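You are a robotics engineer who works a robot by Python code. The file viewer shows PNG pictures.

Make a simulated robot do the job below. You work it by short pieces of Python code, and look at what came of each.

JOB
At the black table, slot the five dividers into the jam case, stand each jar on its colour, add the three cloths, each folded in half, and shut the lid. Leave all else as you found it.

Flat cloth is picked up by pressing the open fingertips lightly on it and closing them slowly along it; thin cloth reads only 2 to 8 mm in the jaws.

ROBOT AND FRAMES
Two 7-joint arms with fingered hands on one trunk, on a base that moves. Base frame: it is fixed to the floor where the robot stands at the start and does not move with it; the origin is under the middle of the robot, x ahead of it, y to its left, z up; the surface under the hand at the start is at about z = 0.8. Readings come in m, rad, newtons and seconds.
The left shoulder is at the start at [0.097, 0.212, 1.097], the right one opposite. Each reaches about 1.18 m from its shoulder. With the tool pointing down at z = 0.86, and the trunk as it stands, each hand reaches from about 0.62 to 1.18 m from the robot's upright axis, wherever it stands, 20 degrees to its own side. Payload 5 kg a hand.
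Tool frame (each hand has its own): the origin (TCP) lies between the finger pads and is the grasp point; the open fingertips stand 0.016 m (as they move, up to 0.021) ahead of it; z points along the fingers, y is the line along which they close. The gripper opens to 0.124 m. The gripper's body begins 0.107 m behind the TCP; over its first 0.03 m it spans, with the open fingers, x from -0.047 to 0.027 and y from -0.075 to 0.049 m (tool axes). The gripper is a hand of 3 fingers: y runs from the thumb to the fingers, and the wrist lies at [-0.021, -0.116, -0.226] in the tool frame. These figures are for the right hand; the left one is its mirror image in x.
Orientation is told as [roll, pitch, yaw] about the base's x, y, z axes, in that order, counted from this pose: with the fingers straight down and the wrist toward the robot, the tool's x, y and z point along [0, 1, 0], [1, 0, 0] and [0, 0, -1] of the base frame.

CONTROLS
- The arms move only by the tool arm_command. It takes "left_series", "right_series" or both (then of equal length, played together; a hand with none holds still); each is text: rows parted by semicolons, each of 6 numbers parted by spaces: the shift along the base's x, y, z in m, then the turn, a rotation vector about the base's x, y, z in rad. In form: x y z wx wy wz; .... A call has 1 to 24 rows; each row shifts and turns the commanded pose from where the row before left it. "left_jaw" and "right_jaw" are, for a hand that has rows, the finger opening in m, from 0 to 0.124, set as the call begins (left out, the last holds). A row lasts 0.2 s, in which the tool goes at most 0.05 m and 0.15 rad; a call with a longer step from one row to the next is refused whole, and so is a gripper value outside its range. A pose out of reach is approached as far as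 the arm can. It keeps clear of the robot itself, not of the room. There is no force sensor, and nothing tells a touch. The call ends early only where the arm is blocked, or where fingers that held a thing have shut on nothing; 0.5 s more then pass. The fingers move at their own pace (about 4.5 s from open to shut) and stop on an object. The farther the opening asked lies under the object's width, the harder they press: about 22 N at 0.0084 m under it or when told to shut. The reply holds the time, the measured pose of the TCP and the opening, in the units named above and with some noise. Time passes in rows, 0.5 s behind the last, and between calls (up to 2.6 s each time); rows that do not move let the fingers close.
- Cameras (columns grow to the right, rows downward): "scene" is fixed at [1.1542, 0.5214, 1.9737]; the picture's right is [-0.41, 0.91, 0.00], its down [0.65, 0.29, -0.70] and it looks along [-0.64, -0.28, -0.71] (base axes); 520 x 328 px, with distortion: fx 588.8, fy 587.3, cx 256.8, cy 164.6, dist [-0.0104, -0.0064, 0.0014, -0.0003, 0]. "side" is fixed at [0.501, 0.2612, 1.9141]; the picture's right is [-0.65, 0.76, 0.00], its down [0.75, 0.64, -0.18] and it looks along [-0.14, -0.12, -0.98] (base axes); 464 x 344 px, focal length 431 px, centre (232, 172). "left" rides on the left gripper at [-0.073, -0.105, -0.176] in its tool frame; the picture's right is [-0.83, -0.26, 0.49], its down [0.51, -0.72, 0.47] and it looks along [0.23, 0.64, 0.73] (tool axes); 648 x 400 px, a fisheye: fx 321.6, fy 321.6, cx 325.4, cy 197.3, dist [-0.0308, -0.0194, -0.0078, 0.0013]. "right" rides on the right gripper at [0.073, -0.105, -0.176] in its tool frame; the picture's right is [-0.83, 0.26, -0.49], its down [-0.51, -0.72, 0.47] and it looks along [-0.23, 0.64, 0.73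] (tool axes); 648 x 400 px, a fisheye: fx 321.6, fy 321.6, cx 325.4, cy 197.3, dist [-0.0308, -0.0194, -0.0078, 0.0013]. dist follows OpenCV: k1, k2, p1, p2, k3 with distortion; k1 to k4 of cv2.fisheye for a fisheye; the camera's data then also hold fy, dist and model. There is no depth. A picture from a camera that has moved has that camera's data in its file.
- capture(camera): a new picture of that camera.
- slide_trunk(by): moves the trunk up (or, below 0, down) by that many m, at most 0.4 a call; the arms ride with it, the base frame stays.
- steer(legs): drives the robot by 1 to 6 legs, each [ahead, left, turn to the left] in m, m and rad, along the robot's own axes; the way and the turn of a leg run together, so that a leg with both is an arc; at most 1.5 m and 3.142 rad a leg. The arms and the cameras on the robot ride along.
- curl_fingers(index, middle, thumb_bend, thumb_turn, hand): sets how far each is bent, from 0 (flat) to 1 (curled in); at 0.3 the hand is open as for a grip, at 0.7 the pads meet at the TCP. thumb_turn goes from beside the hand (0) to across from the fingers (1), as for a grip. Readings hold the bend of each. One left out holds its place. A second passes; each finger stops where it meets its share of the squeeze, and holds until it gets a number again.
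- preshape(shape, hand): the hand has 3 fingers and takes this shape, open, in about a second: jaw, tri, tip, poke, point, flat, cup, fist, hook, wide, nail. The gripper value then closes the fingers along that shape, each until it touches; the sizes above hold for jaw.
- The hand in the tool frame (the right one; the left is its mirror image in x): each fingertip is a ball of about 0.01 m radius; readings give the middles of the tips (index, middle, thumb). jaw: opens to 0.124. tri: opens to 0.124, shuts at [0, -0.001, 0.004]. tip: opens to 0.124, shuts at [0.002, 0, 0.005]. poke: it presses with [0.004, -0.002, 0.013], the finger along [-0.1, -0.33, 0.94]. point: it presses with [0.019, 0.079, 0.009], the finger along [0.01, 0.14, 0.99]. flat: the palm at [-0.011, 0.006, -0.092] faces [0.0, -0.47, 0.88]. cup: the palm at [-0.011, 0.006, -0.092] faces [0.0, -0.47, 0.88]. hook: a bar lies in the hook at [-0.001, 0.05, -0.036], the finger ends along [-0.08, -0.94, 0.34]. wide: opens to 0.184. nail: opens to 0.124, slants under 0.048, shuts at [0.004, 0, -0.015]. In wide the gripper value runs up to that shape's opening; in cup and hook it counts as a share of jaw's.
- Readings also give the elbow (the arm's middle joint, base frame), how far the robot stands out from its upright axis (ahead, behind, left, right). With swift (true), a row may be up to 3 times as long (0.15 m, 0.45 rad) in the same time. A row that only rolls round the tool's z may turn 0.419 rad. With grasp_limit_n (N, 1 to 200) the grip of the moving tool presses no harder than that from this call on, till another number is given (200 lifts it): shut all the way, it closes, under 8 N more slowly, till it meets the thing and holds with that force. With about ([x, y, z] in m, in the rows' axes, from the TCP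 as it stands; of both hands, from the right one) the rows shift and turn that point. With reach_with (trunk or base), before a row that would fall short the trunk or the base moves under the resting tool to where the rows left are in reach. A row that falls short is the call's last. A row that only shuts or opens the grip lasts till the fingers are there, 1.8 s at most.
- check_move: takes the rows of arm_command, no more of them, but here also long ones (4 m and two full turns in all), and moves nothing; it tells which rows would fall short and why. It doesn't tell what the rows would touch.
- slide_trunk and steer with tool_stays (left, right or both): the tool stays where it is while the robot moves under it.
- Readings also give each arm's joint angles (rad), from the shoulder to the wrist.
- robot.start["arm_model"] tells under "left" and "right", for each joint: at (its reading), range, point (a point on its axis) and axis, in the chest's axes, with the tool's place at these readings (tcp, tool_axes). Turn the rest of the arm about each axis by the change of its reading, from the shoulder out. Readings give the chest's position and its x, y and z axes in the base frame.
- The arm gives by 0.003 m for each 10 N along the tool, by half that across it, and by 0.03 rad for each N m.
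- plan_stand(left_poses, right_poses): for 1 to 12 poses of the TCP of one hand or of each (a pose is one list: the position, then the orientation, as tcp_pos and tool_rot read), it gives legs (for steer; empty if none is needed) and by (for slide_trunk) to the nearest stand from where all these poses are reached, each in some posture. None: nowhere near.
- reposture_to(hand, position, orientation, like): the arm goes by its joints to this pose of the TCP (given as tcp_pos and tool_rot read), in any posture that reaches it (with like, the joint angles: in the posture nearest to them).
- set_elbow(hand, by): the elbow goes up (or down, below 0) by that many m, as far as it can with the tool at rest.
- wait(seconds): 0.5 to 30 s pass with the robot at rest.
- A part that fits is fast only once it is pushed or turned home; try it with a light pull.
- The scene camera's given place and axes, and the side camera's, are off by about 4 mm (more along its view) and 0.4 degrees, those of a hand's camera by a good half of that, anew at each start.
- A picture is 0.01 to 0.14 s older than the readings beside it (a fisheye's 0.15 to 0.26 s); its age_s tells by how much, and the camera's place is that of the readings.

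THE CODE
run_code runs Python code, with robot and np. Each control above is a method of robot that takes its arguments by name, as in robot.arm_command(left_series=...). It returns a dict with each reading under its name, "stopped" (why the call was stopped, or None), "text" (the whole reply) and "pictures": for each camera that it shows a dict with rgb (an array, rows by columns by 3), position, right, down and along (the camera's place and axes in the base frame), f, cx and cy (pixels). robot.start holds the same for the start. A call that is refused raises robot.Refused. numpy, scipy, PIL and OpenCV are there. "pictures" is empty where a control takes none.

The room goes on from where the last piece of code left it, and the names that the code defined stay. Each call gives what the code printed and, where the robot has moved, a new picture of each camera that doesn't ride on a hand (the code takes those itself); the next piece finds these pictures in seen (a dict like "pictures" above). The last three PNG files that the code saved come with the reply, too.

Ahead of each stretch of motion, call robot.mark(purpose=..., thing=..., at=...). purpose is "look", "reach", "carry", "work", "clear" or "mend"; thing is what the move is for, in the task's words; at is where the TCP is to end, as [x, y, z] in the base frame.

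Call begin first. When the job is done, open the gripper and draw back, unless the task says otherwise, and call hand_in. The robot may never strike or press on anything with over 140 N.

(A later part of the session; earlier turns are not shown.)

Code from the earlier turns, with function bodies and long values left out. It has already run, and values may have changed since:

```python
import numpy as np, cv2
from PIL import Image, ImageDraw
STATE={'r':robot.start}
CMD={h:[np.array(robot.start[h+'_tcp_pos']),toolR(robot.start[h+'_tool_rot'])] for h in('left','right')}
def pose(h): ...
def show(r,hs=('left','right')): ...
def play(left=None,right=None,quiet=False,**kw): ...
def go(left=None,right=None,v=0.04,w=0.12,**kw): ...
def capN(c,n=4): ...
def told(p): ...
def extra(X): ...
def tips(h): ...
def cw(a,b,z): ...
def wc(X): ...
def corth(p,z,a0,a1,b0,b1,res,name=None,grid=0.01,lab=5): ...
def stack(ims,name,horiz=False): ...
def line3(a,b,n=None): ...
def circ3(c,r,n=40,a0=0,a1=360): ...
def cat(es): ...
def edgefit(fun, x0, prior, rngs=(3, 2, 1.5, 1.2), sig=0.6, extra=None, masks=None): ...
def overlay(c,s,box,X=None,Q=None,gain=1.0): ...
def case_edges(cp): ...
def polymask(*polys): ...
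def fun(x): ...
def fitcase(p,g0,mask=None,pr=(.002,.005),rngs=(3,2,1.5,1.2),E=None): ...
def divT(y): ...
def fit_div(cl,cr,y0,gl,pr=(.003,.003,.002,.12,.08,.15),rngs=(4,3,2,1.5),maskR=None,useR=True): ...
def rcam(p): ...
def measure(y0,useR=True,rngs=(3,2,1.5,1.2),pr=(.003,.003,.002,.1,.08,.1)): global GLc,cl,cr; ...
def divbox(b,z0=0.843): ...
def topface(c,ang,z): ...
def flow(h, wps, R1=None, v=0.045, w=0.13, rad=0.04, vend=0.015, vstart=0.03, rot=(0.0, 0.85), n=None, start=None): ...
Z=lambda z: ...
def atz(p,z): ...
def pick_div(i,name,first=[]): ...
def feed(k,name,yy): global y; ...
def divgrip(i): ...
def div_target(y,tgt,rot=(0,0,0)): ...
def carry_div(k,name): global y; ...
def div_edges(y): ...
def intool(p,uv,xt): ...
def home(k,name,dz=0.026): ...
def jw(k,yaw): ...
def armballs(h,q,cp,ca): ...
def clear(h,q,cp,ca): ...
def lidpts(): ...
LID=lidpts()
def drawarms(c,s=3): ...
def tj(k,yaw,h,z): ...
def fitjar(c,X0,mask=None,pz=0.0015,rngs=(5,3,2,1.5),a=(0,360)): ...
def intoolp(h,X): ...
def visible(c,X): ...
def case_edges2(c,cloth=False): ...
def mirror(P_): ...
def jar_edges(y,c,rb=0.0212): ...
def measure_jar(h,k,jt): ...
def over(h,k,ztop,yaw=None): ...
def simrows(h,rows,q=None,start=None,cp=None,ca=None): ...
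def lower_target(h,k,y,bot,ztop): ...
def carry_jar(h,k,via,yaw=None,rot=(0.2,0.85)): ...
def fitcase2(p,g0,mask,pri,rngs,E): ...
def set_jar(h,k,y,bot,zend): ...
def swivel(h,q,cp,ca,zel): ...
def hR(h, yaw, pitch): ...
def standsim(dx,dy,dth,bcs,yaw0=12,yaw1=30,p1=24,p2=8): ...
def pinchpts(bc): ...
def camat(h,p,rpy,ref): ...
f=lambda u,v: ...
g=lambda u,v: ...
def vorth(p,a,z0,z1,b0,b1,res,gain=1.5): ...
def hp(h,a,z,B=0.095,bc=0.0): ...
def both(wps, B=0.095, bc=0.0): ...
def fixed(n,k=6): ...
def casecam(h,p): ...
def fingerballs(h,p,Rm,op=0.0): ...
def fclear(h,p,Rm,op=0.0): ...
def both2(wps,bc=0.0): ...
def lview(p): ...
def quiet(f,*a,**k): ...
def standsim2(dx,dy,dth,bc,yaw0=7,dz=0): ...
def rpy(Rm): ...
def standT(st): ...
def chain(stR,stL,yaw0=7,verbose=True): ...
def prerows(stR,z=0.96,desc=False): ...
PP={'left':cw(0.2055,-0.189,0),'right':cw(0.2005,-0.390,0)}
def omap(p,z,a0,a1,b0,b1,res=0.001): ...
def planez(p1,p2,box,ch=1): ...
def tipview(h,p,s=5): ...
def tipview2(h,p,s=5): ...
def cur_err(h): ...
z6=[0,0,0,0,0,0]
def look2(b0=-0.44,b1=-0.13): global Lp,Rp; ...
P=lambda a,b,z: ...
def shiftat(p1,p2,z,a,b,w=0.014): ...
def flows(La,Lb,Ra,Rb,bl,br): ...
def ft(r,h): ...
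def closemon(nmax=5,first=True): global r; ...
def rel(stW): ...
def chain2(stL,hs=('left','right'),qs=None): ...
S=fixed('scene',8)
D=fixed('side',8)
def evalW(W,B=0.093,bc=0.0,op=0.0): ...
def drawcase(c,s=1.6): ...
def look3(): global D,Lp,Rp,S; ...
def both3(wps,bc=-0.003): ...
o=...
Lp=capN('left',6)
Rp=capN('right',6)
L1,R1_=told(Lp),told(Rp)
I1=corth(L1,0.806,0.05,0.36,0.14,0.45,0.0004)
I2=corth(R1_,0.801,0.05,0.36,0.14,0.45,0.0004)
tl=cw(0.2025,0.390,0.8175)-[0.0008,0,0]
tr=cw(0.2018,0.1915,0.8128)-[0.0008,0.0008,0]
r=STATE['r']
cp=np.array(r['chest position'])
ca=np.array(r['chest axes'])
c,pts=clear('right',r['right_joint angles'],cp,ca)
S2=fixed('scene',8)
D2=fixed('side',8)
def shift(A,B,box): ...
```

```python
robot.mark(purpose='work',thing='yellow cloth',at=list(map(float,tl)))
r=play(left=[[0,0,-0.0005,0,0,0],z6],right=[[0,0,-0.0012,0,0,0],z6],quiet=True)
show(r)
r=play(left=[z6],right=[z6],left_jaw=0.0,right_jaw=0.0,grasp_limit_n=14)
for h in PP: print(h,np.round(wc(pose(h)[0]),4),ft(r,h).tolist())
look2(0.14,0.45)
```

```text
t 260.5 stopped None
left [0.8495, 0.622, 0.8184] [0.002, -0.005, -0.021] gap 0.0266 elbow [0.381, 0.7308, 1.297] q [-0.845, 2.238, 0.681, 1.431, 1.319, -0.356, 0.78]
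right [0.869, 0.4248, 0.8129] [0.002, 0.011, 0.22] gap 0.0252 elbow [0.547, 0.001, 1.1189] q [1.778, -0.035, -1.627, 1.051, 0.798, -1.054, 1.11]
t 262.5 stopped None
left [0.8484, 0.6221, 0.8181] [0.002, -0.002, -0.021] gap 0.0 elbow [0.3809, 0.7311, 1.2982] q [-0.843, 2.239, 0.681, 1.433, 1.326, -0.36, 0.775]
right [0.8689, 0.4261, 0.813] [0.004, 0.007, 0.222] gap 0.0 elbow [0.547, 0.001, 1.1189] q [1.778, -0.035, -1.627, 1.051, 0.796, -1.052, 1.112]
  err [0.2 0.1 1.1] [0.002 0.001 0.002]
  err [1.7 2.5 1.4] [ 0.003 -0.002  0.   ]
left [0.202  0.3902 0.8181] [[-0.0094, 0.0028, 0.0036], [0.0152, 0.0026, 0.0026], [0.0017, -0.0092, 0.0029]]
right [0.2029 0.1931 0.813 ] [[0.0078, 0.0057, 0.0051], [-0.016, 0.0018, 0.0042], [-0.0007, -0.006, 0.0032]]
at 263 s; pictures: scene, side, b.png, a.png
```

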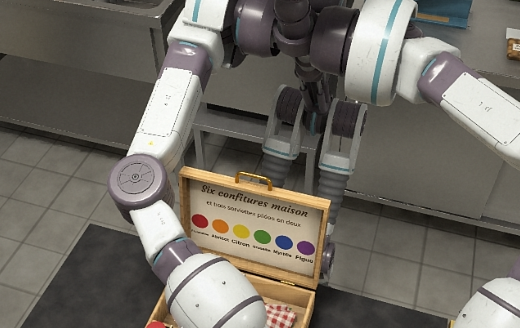

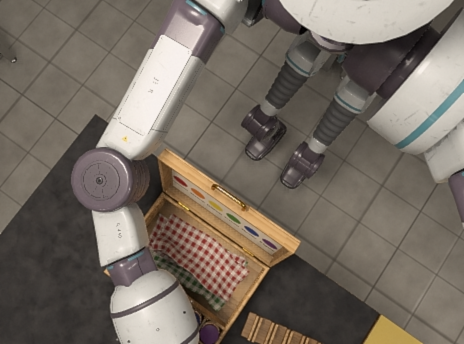

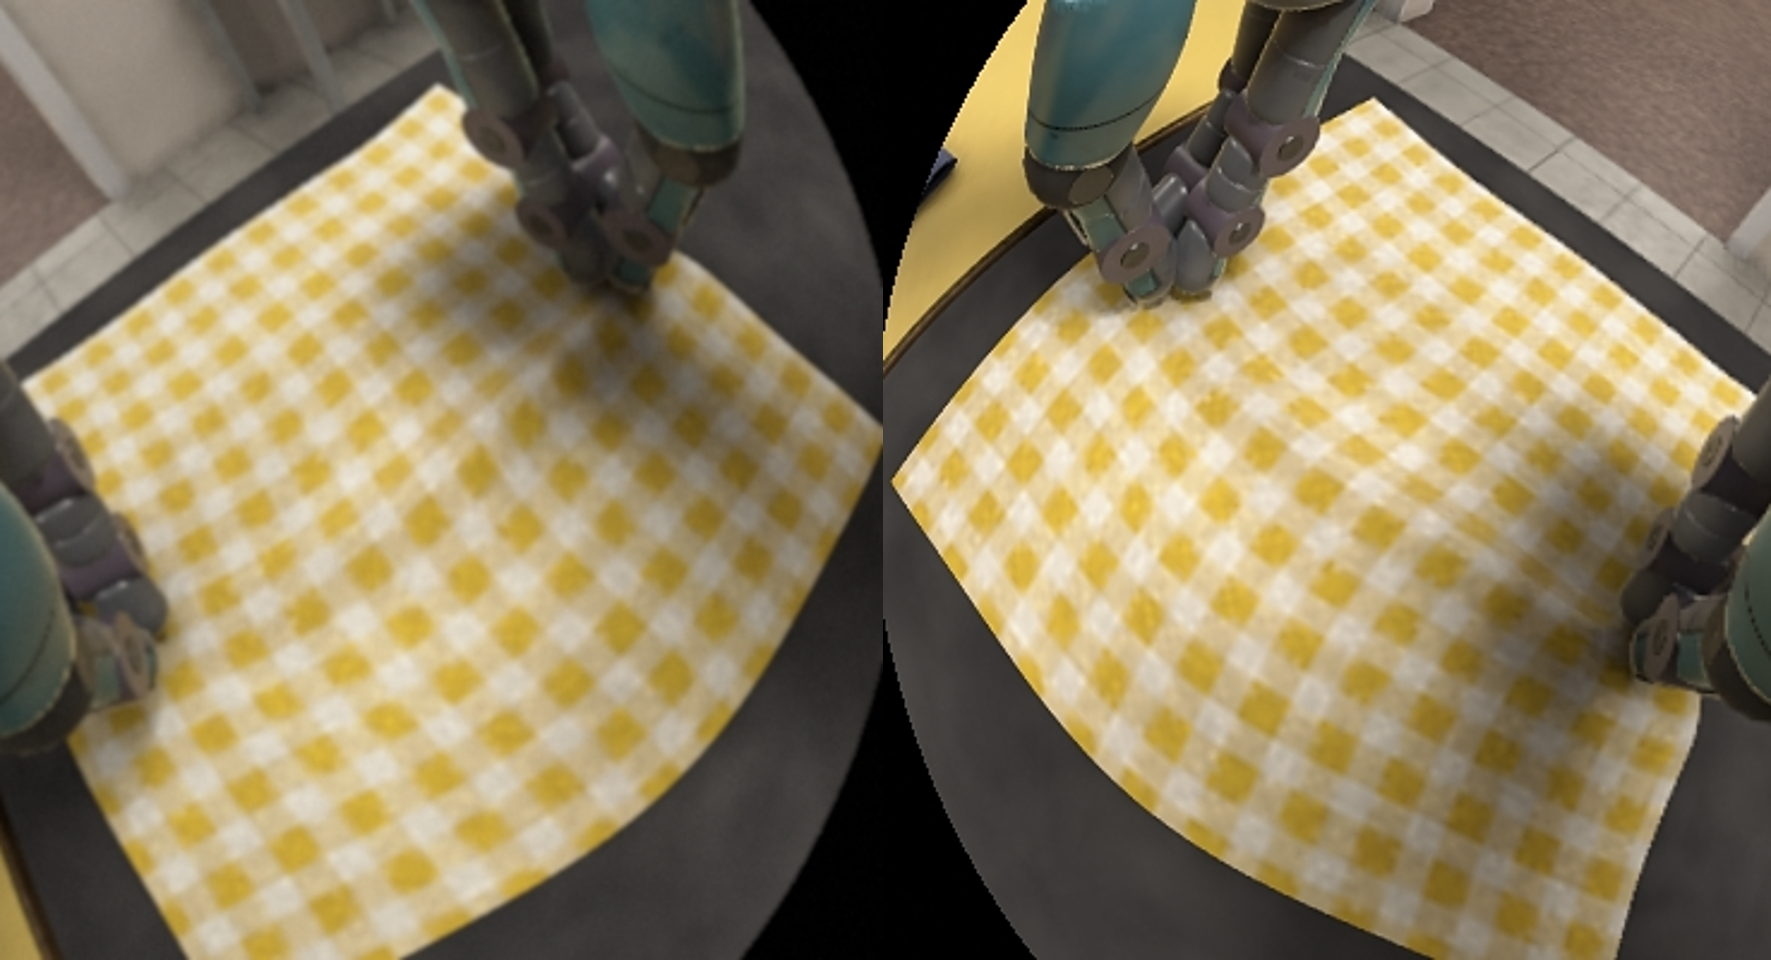

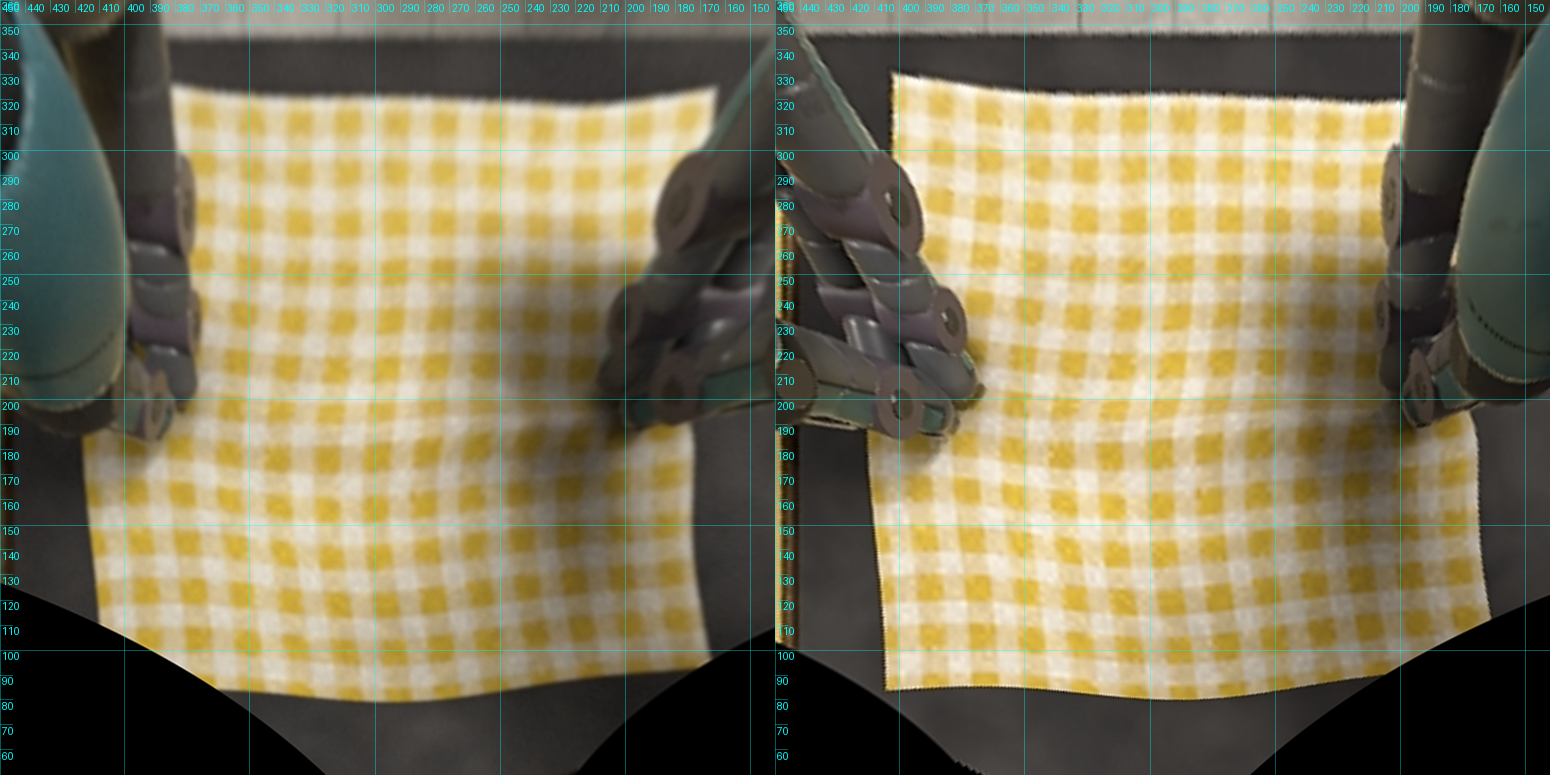

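```python
Lp=capN('left',12);Rp=capN('right',12); Lc,Rc=told(Lp),told(Rp)
def omap2(p,z,box,res,da=0,db=0):
    a0,a1,b0,b1=box; return omap(p,z,a0+da,a1+da,b0+db,b1+db,res)
def feat(im):
    f=np.log(im[...,2]+20)-np.log(im[...,0]+20); return f-cv2.GaussianBlur(f,(0,0),25)
def hmap(Lc,Rc,box,res=0.0005,dz=0.005,da=0.0,db=0.0,zs=np.arange(0.797,0.835,0.0005),sg=(10,2.5)):
    sc=[]
    for z in zs:
        A=feat(omap2(Lc,z+dz,box,res)); B=feat(omap2(Rc,z,box,res,da,db)); n=min(A.shape[0],B.shape[0]); m=min(A.shape[1],B.shape[1]); A=A[:n,:m];B=B[:n,:m]
        g=lambda x: cv2.GaussianBlur(x,(0,0),sigmaX=sg[0],sigmaY=sg[1])
        mA,mB=g(A),g(B); sc.append((g(A*B)-mA*mB)/np.sqrt((g(A*A)-mA*mA)*(g(B*B)-mB*mB)+1e-9))
    sc=np.array(sc); return zs[sc.argmax(0)],sc.max(0)
box=(0.11,0.30,0.215,0.365)
H,Q=hmap(Lc,Rc,box,da=0.0005,db=-0.0035,zs=np.arange(0.796,0.822,0.00025))
import matplotlib; matplotlib.use('Agg'); import matplotlib.pyplot as plt
fig,ax=plt.subplots(1,2,figsize=(15,8)); im=ax[0].imshow(H*1000,extent=(box[3],box[2],box[0],box[1]),cmap='turbo'); plt.colorbar(im,ax=ax[0])
aa=np.linspace(box[1],box[0],H.shape[0])
for b in(0.23,0.25,0.27,0.29,0.32,0.35): ax[1].plot(aa,H[:,int((box[3]-b)/0.0005)]*1000,label=str(b))
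ax[1].legend(); ax[1].grid(); plt.savefig('a.png')
```

```text
Traceback (most recent call last):
  File "code127", line 15, in <module>
    import matplotlib; matplotlib.use('Agg'); import matplotlib.pyplot as plt
    ^^^^^^^^^^^^^^^^^
ModuleNotFoundError: No module named 'matplotlib'
at 263 s; pictures: none, as the robot has not moved
```

```python
def showH(H,box,lo,hi,bs,name='a.png',res=0.0005):
    c=cv2.applyColorMap(np.clip((H-lo)/(hi-lo)*255,0,255).astype(np.uint8),cv2.COLORMAP_TURBO)[...,::-1]
    I=Image.fromarray(np.ascontiguousarray(c)).resize((H.shape[1]*2,H.shape[0]*2)); dd=ImageDraw.Draw(I)
    for a in np.arange(np.ceil(box[0]*100)/100,box[1],0.01): y=(box[1]-a)/res*2; dd.line([(0,y),(10,y)],fill='white'); dd.text((12,y-5),'%.2f'%a,fill='white')
    for b in np.arange(np.ceil(box[2]*50)/50,box[3],0.02): x=(box[3]-b)/res*2; dd.text((x,2),'%.2f'%b,fill='white')
    J=Image.new('RGB',(700,I.size[1]),'white'); dj=ImageDraw.Draw(J)
    for a in np.arange(np.ceil(box[0]*100)/100,box[1],0.01): y=(box[1]-a)/res*2; dj.line([(0,y),(700,y)],fill=(220,220,220))
    for z in np.arange(lo,hi,0.005): x=(z-lo)/(hi-lo)*700; dj.line([(x,0),(x,I.size[1])],fill=(220,220,220)); dj.text((x,2),'%.3f'%z,fill='black')
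    for k,(b,col) in enumerate(zip(bs,['red','orange','green','blue','purple','black'])):
        v=H[:,int((box[3]-b)/res)]; dj.line([((z-lo)/(hi-lo)*700,i*2) for i,z in enumerate(v)],fill=col); dj.text((620,20+12*k),'%.3f'%b,fill=col)
    stack([I,J],name,True)
showH(H,box,0.796,0.822,(0.23,0.25,0.27,0.29,0.32,0.35))
```

```text
at 263 s; pictures: a.png
```

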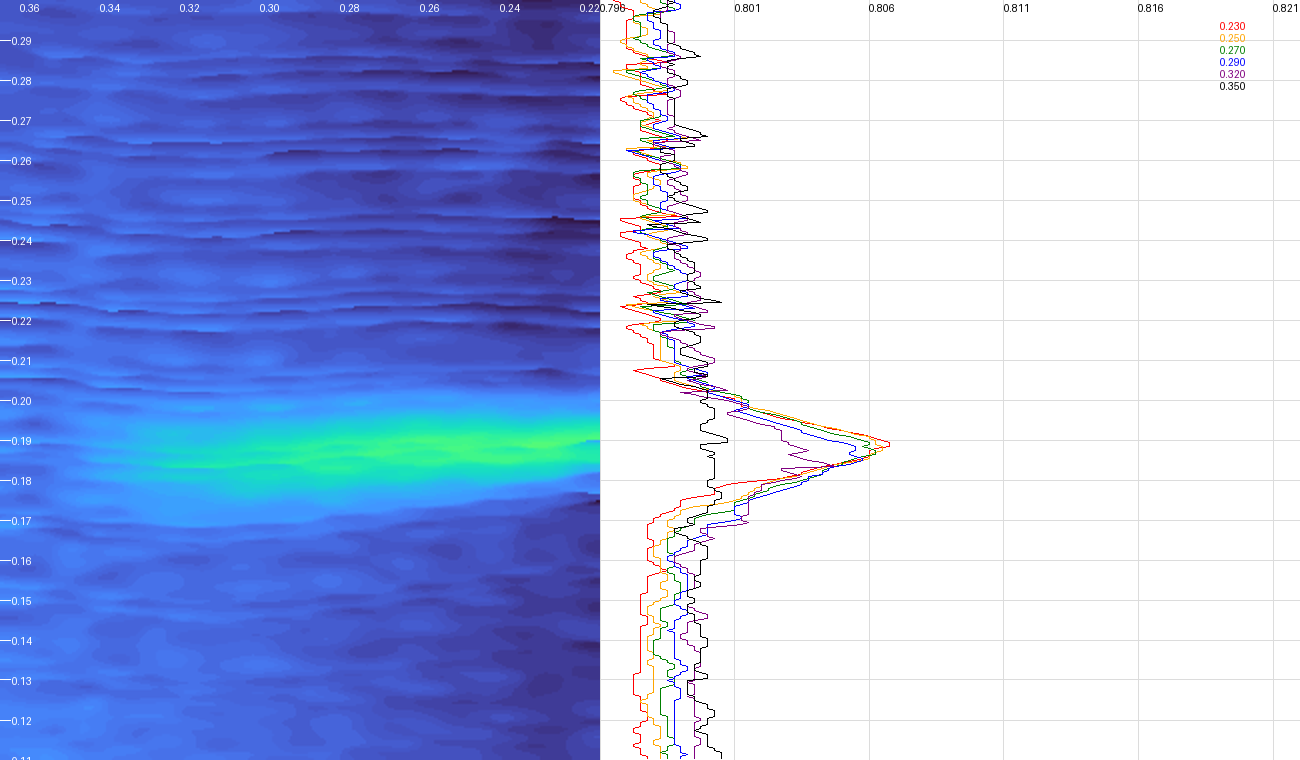

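```python
robot.mark(purpose='work',thing='yellow cloth',at=list(map(float,cw(0.185,0.192,0.813))))
eR=np.array([0.0015,0.001,0]); eL=np.array([0.0007,0,0])
tr=cw(0.185,0.1915,0.8122)-eR
r=go(left=[(atz(CMD['left'][0],0.834),None,2),(cw(0.18,0.391,0.838)-eL,hR('left',7,1.4),1)],right=[(atz(CMD['right'][0],0.827),None,2),(atz(tr,0.829),hR('right',7,2.3),1)],grasp_limit_n=25)
r=robot.curl_fingers(index=0.42,middle=0.42,thumb_bend=0.7,hand='right'); STATE['r']=r
print(ft(r,'right').tolist(),r['right_bend'],[np.round(wc(t),4) for t in tips('right')])
print(clear('right',r['right_joint angles'],r['chest position'],r['chest axes'])[0])
look2(0.14,0.45)
```

```text
t 264.3 stopped None
left [0.8267, 0.6212, 0.8375] [0.0, 0.023, -0.019] gap 0.0007 elbow [0.3621, 0.7442, 1.3121] q [-0.778, 2.196, 0.66, 1.51, 1.326, -0.41, 0.768]
right [0.8508, 0.4216, 0.8285] [0.005, 0.035, 0.22] gap 0.0 elbow [0.55, -0.013, 1.125] q [1.789, -0.003, -1.606, 1.133, 0.812, -1.115, 1.124]
  err [ 0.9  0.5 -0.5] [ 0.003 -0.001  0.004]
  err [ 1.  -0.1 -0.5] [ 0.001 -0.005 -0.002]
[[0.0075, 0.0289, 0.006], [-0.0145, 0.034, 0.0069], [0.0006, -0.0108, 0.0045]] [0.57, 0.54, 0.71, 1.0] [array([0.2116, 0.2018, 0.8214]), array([0.2193, 0.1806, 0.8202]), array([0.1731, 0.1902, 0.8243])]
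{'up': np.float64(0.022013049185893155), 'fore': np.float64(0.05427988967937267), 'wr': np.float64(0.24139245340937326), 'hand': np.float64(0.30330938199024166), 'cam': np.float64(0.2921496340498438)}
at 266 s; pictures: scene, side, b.png, a.png
```

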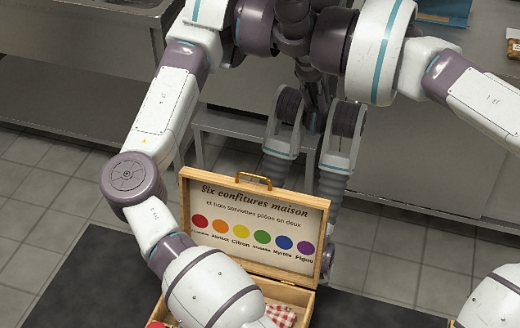

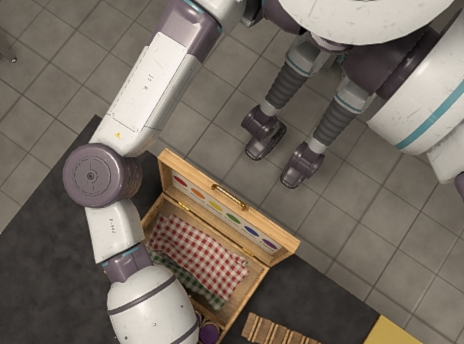

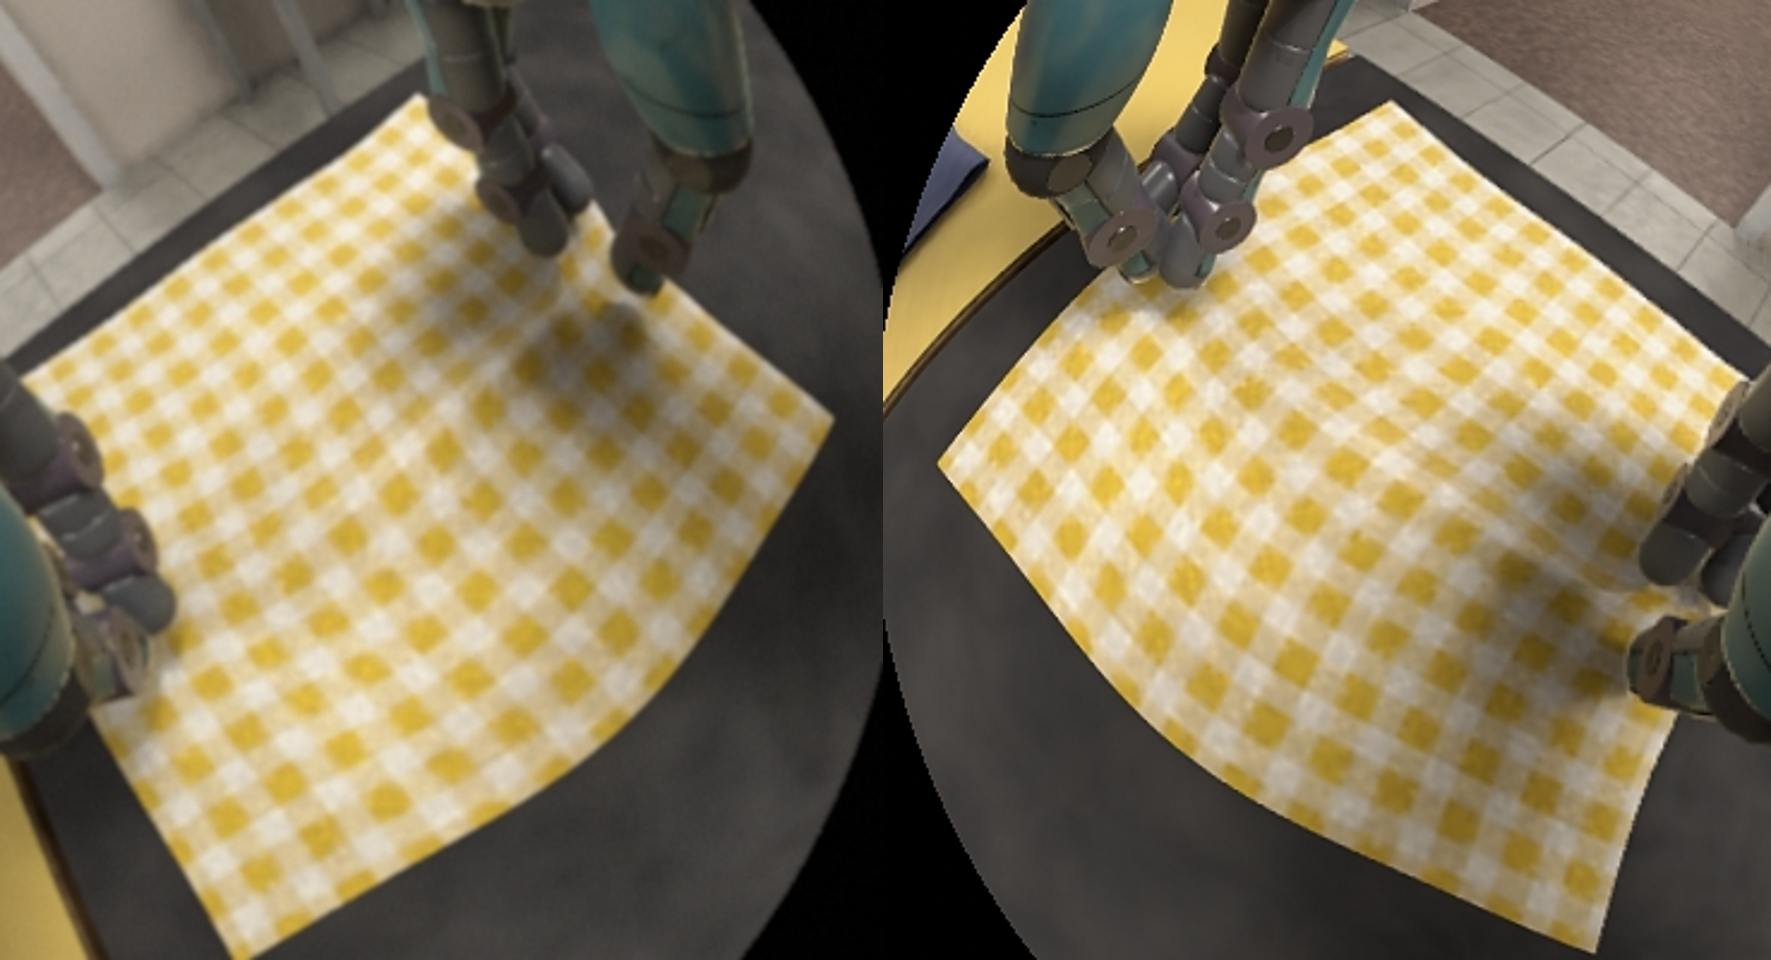

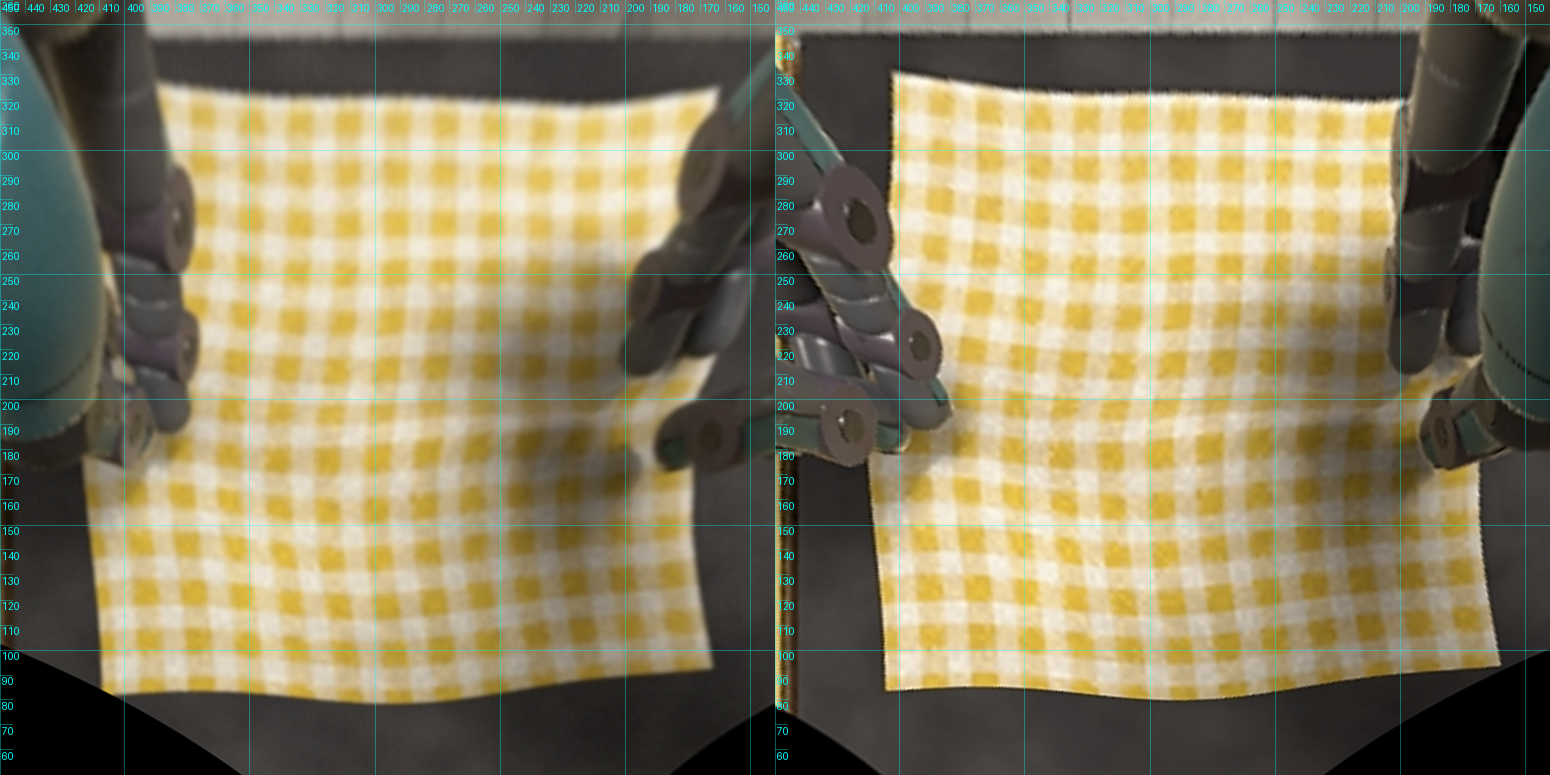

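```python
r=go(right=[(atz(tr,0.82),None,1),(tr,None,2)])
print(ft(r,'right').tolist(),r['right_bend'],[np.round(wc(t),4) for t in tips('right')])
print(clear('right',r['right_joint angles'],r['chest position'],r['chest axes'])[0])
look2(0.14,0.45)
```

```text
t 266.8 stopped None
right [0.8496, 0.4226, 0.8145] [0.005, 0.031, 0.22] gap 0.0481 elbow [0.5479, -0.0098, 1.1202] q [1.777, -0.01, -1.623, 1.117, 0.803, -1.091, 1.133]
  err [-0.2  0.9  2.3] [ 0.002 -0.009 -0.002]
[[0.0087, 0.0515, 0.0039], [-0.0162, 0.0522, 0.0048], [0.0006, -0.0108, 0.0045]] [0.43, 0.42, 0.72, 1.0] [array([0.2333, 0.2064, 0.809 ]), array([0.2369, 0.1817, 0.808 ]), array([0.1724, 0.1908, 0.8103])]
{'up': np.float64(0.01708955503268214), 'fore': np.float64(0.0498391368505077), 'wr': np.float64(0.23760205552385666), 'hand': np.float64(0.29992167353485444), 'cam': np.float64(0.28890669818425685)}
at 267 s; pictures: scene, side, b.png, a.png
```

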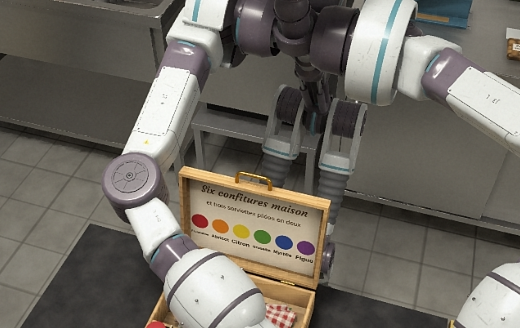

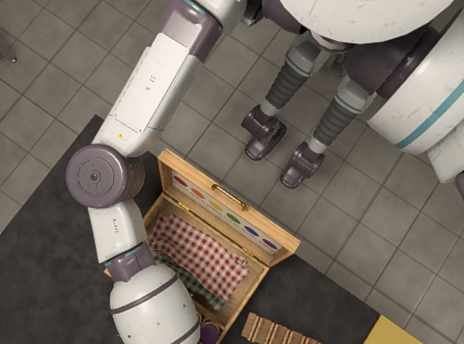

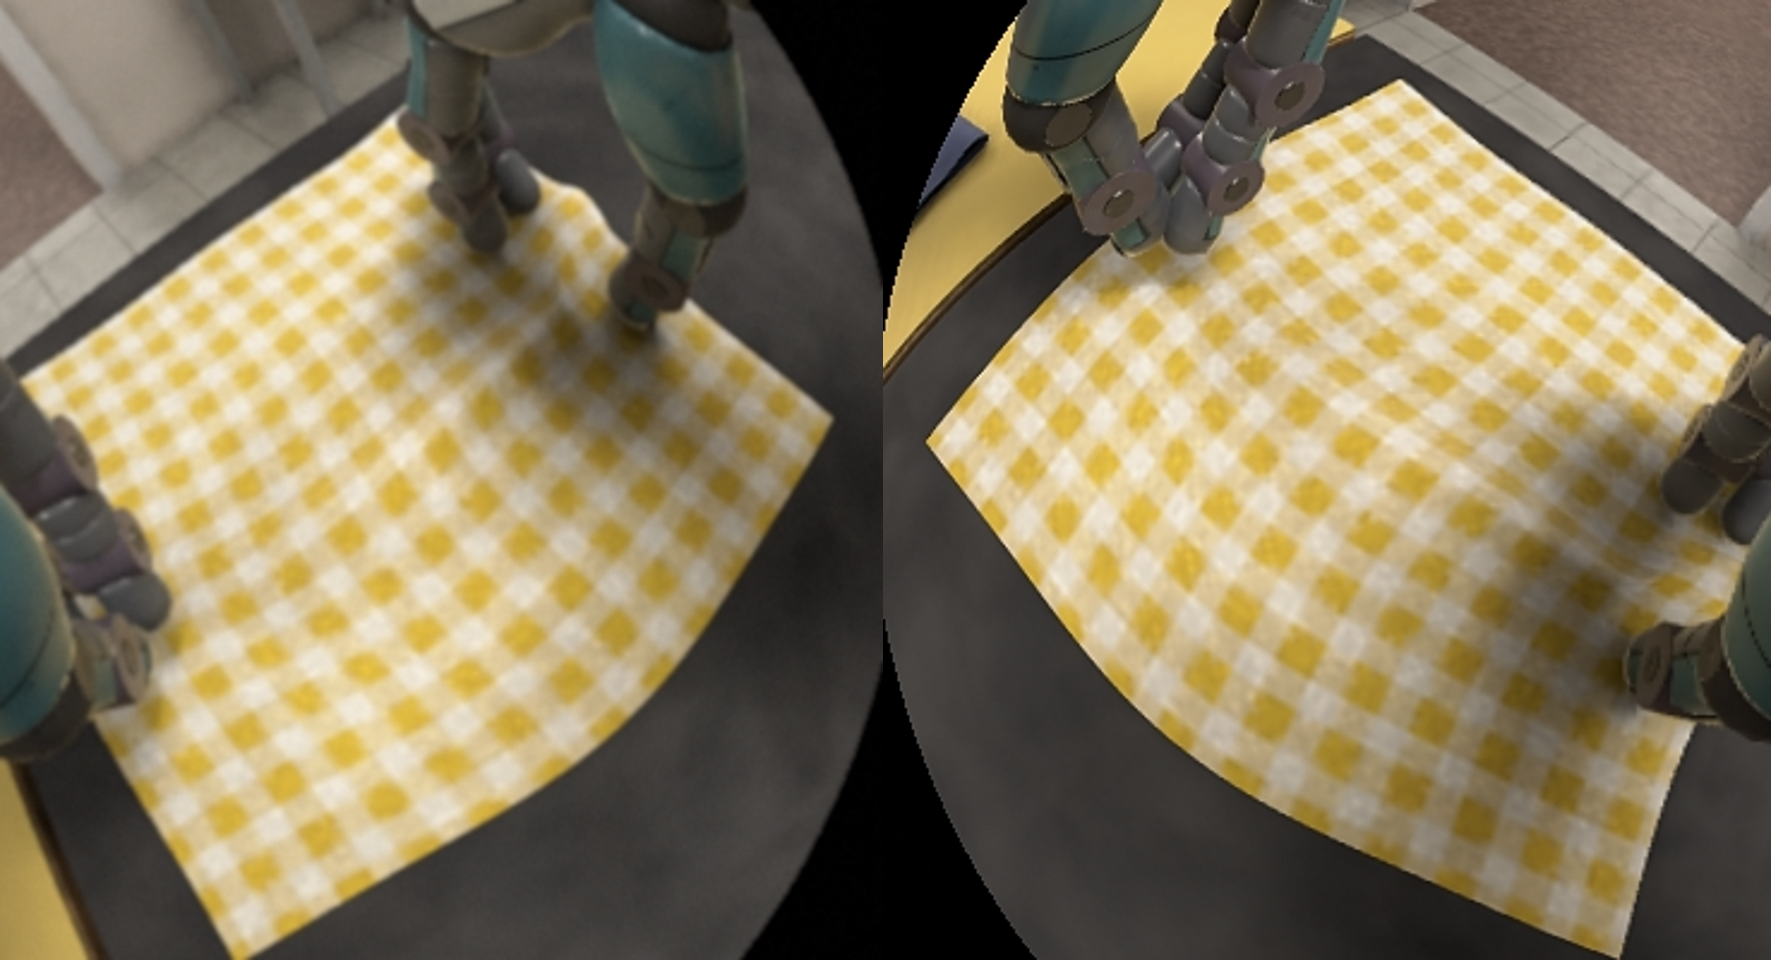

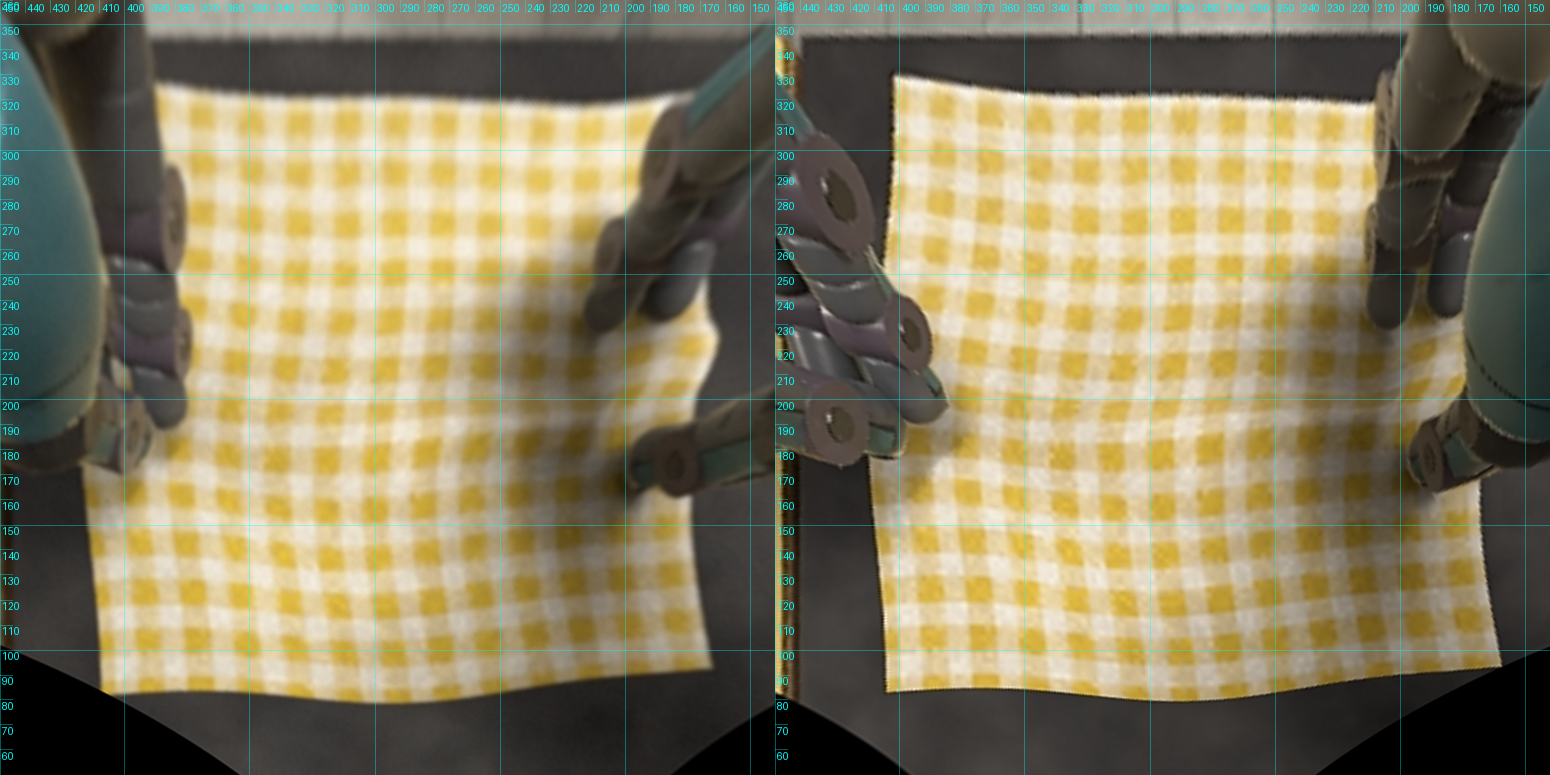

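```python
r=robot.curl_fingers(index=0.78,middle=0.78,hand='right'); STATE['r']=r
print(ft(r,'right').tolist(),r['right_bend'],r['right_tcp_pos'])
# meanwhile the left fingers open in the air
r=robot.curl_fingers(index=0.40,middle=0.40,thumb_bend=0.7,hand='left'); STATE['r']=r
print(ft(r,'right').tolist(),r['right_bend'],r['right_tcp_pos'])
look2(0.14,0.45)
```

```text
[[0.0093, 0.008, -0.0004], [-0.0157, 0.0451, 0.0052], [-0.0003, -0.0103, 0.0034]] [0.72, 0.47, 0.71, 1.0] [0.8515, 0.4228, 0.8147]
[[0.0074, -0.005, -0.0085], [-0.0157, 0.0451, 0.0052], [-0.0026, -0.0163, 0.0057]] [0.76, 0.47, 0.68, 1.0] [0.8512, 0.4228, 0.8147]
at 270 s; pictures: scene, side, b.png, a.png
```

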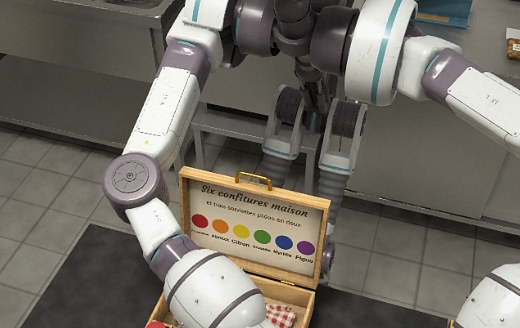

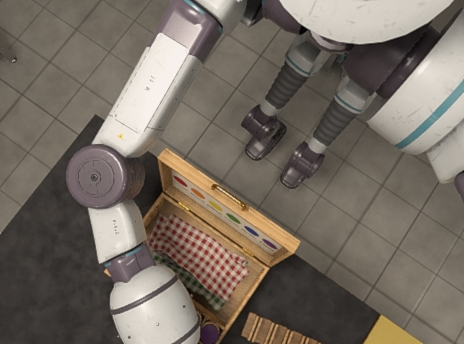

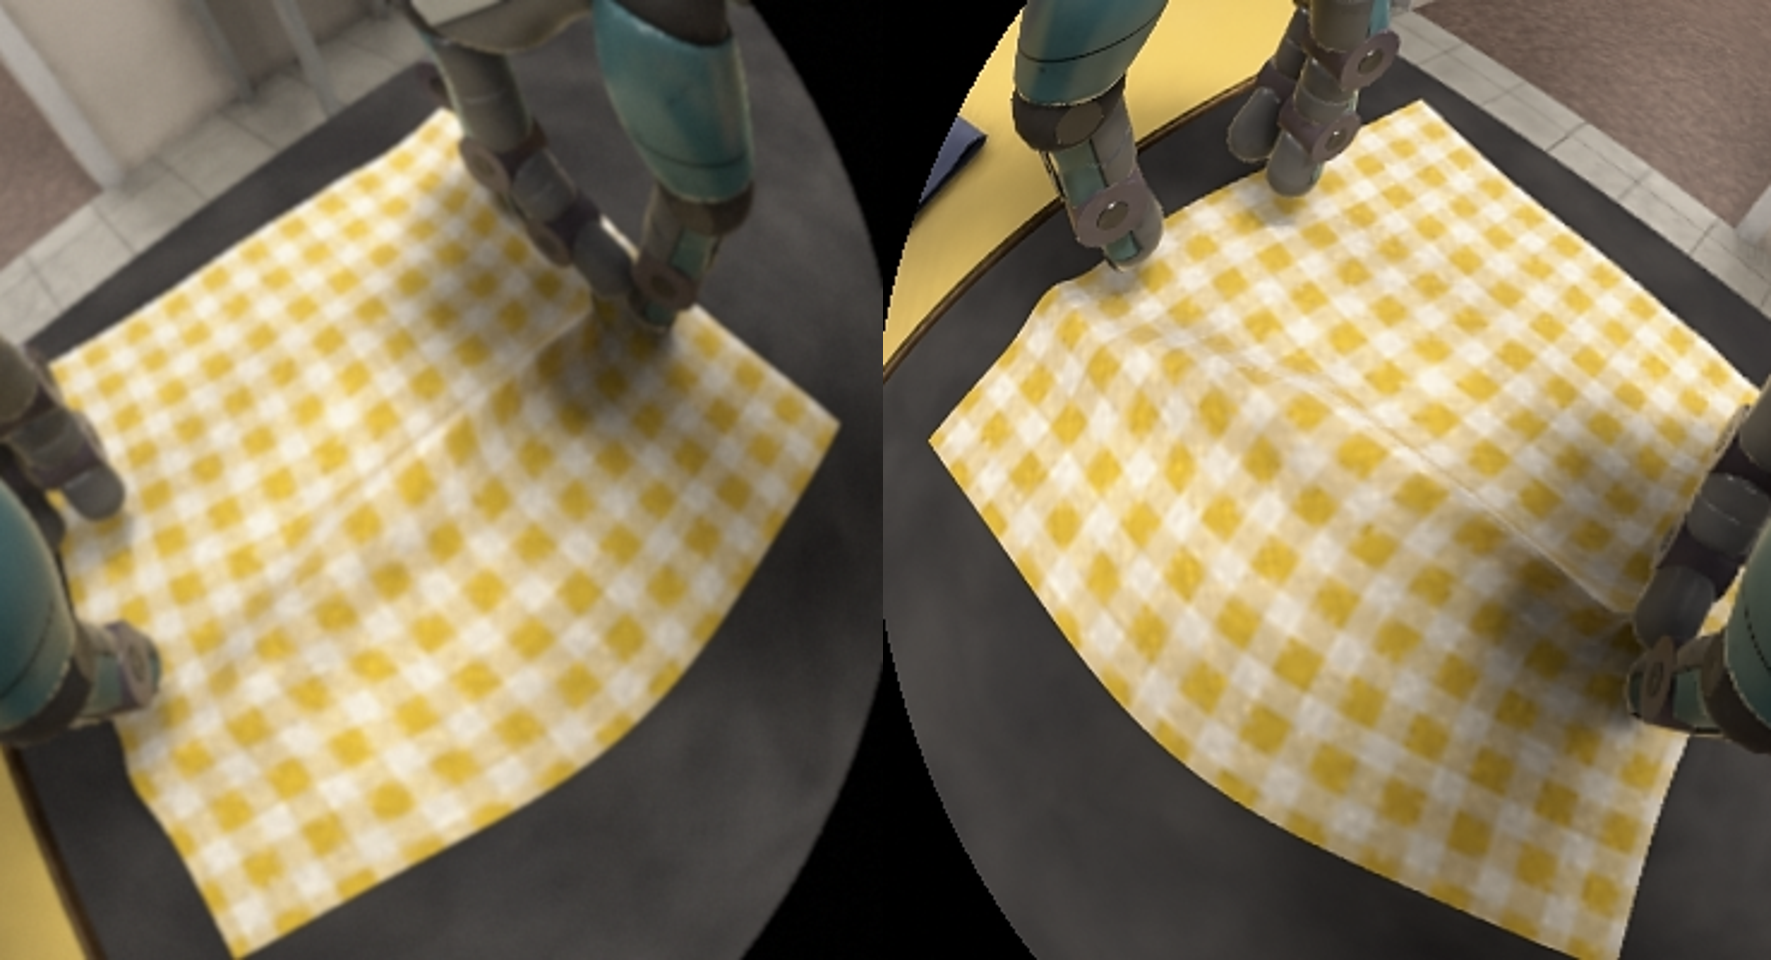

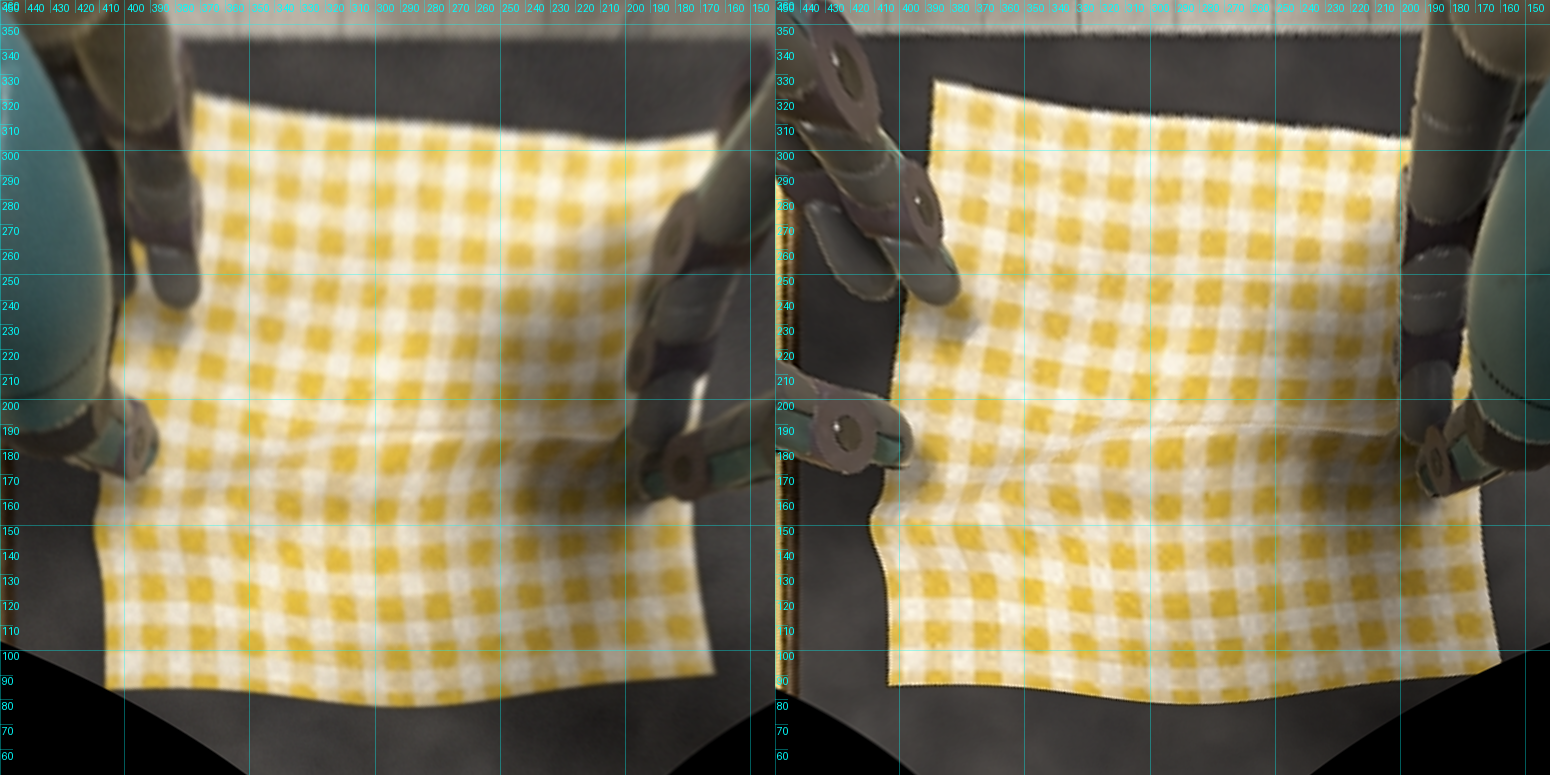

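```python
print([np.round(wc(t),4) for t in tips('left')])
PL=lambda a,b,z: cw(a,b,z)-eL
PR=lambda a,b,z: cw(a,b,z)-eR
robot.mark(purpose='work',thing='yellow cloth',at=list(map(float,PL(0.2045,0.378,0.8168))))
r=go(left=[(PL(0.1825,0.379,0.827),hR('left',7,-3),2),(PL(0.1825,0.379,0.8168),None,2),(PL(0.1825,0.379,0.8168),None,1),(PL(0.2045,0.378,0.8168),None,4)],
     right=[(atz(CMD['right'][0],0.820),None,2),(atz(CMD['right'][0],0.820),None,4),(PR(0.192,0.191,0.821),hR('right',10,3),3)],right_jaw=0.05)
for h in PP: print(h,[np.round(wc(t),4) for t in tips(h)])
print(clear('right',r['right_joint angles'],r['chest position'],r['chest axes'])[0])
look2(0.14,0.45)
```

```text
[array([0.2343, 0.3761, 0.8306]), array([0.2367, 0.3989, 0.8302]), array([0.1699, 0.3935, 0.834 ])]
t 273.2 stopped None
left [0.8537, 0.6093, 0.8185] [0.005, -0.058, -0.025] gap 0.0518 elbow [0.378, 0.7341, 1.2931] q [-0.864, 2.227, 0.709, 1.468, 1.098, -0.346, 0.979]
right [0.8574, 0.4225, 0.8201] [0.009, 0.05, 0.274] gap 0.0492 elbow [0.5489, -0.009, 1.1219] q [1.78, -0.014, -1.604, 1.082, 0.853, -1.065, 1.031]
  err [ 2.3 -0.9  1.7] [-0.002 -0.006 -0.002]
  err [ 0.6  0.6 -0.9] [ 0.    -0.002 -0.   ]
left [array([0.2606, 0.3621, 0.8171]), array([0.2635, 0.3847, 0.8166]), array([0.1958, 0.3798, 0.8157])]
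right [array([0.2236, 0.2053, 0.8133]), array([0.2288, 0.1805, 0.8131]), array([0.1544, 0.1843, 0.818 ])]
{'up': np.float64(0.017154509514547056), 'fore': np.float64(0.05004402201668173), 'wr': np.float64(0.2524939825542467), 'hand': np.float64(0.31256735271936964), 'cam': np.float64(0.29545408839788606)}
at 273 s; pictures: scene, side, b.png, a.png
```

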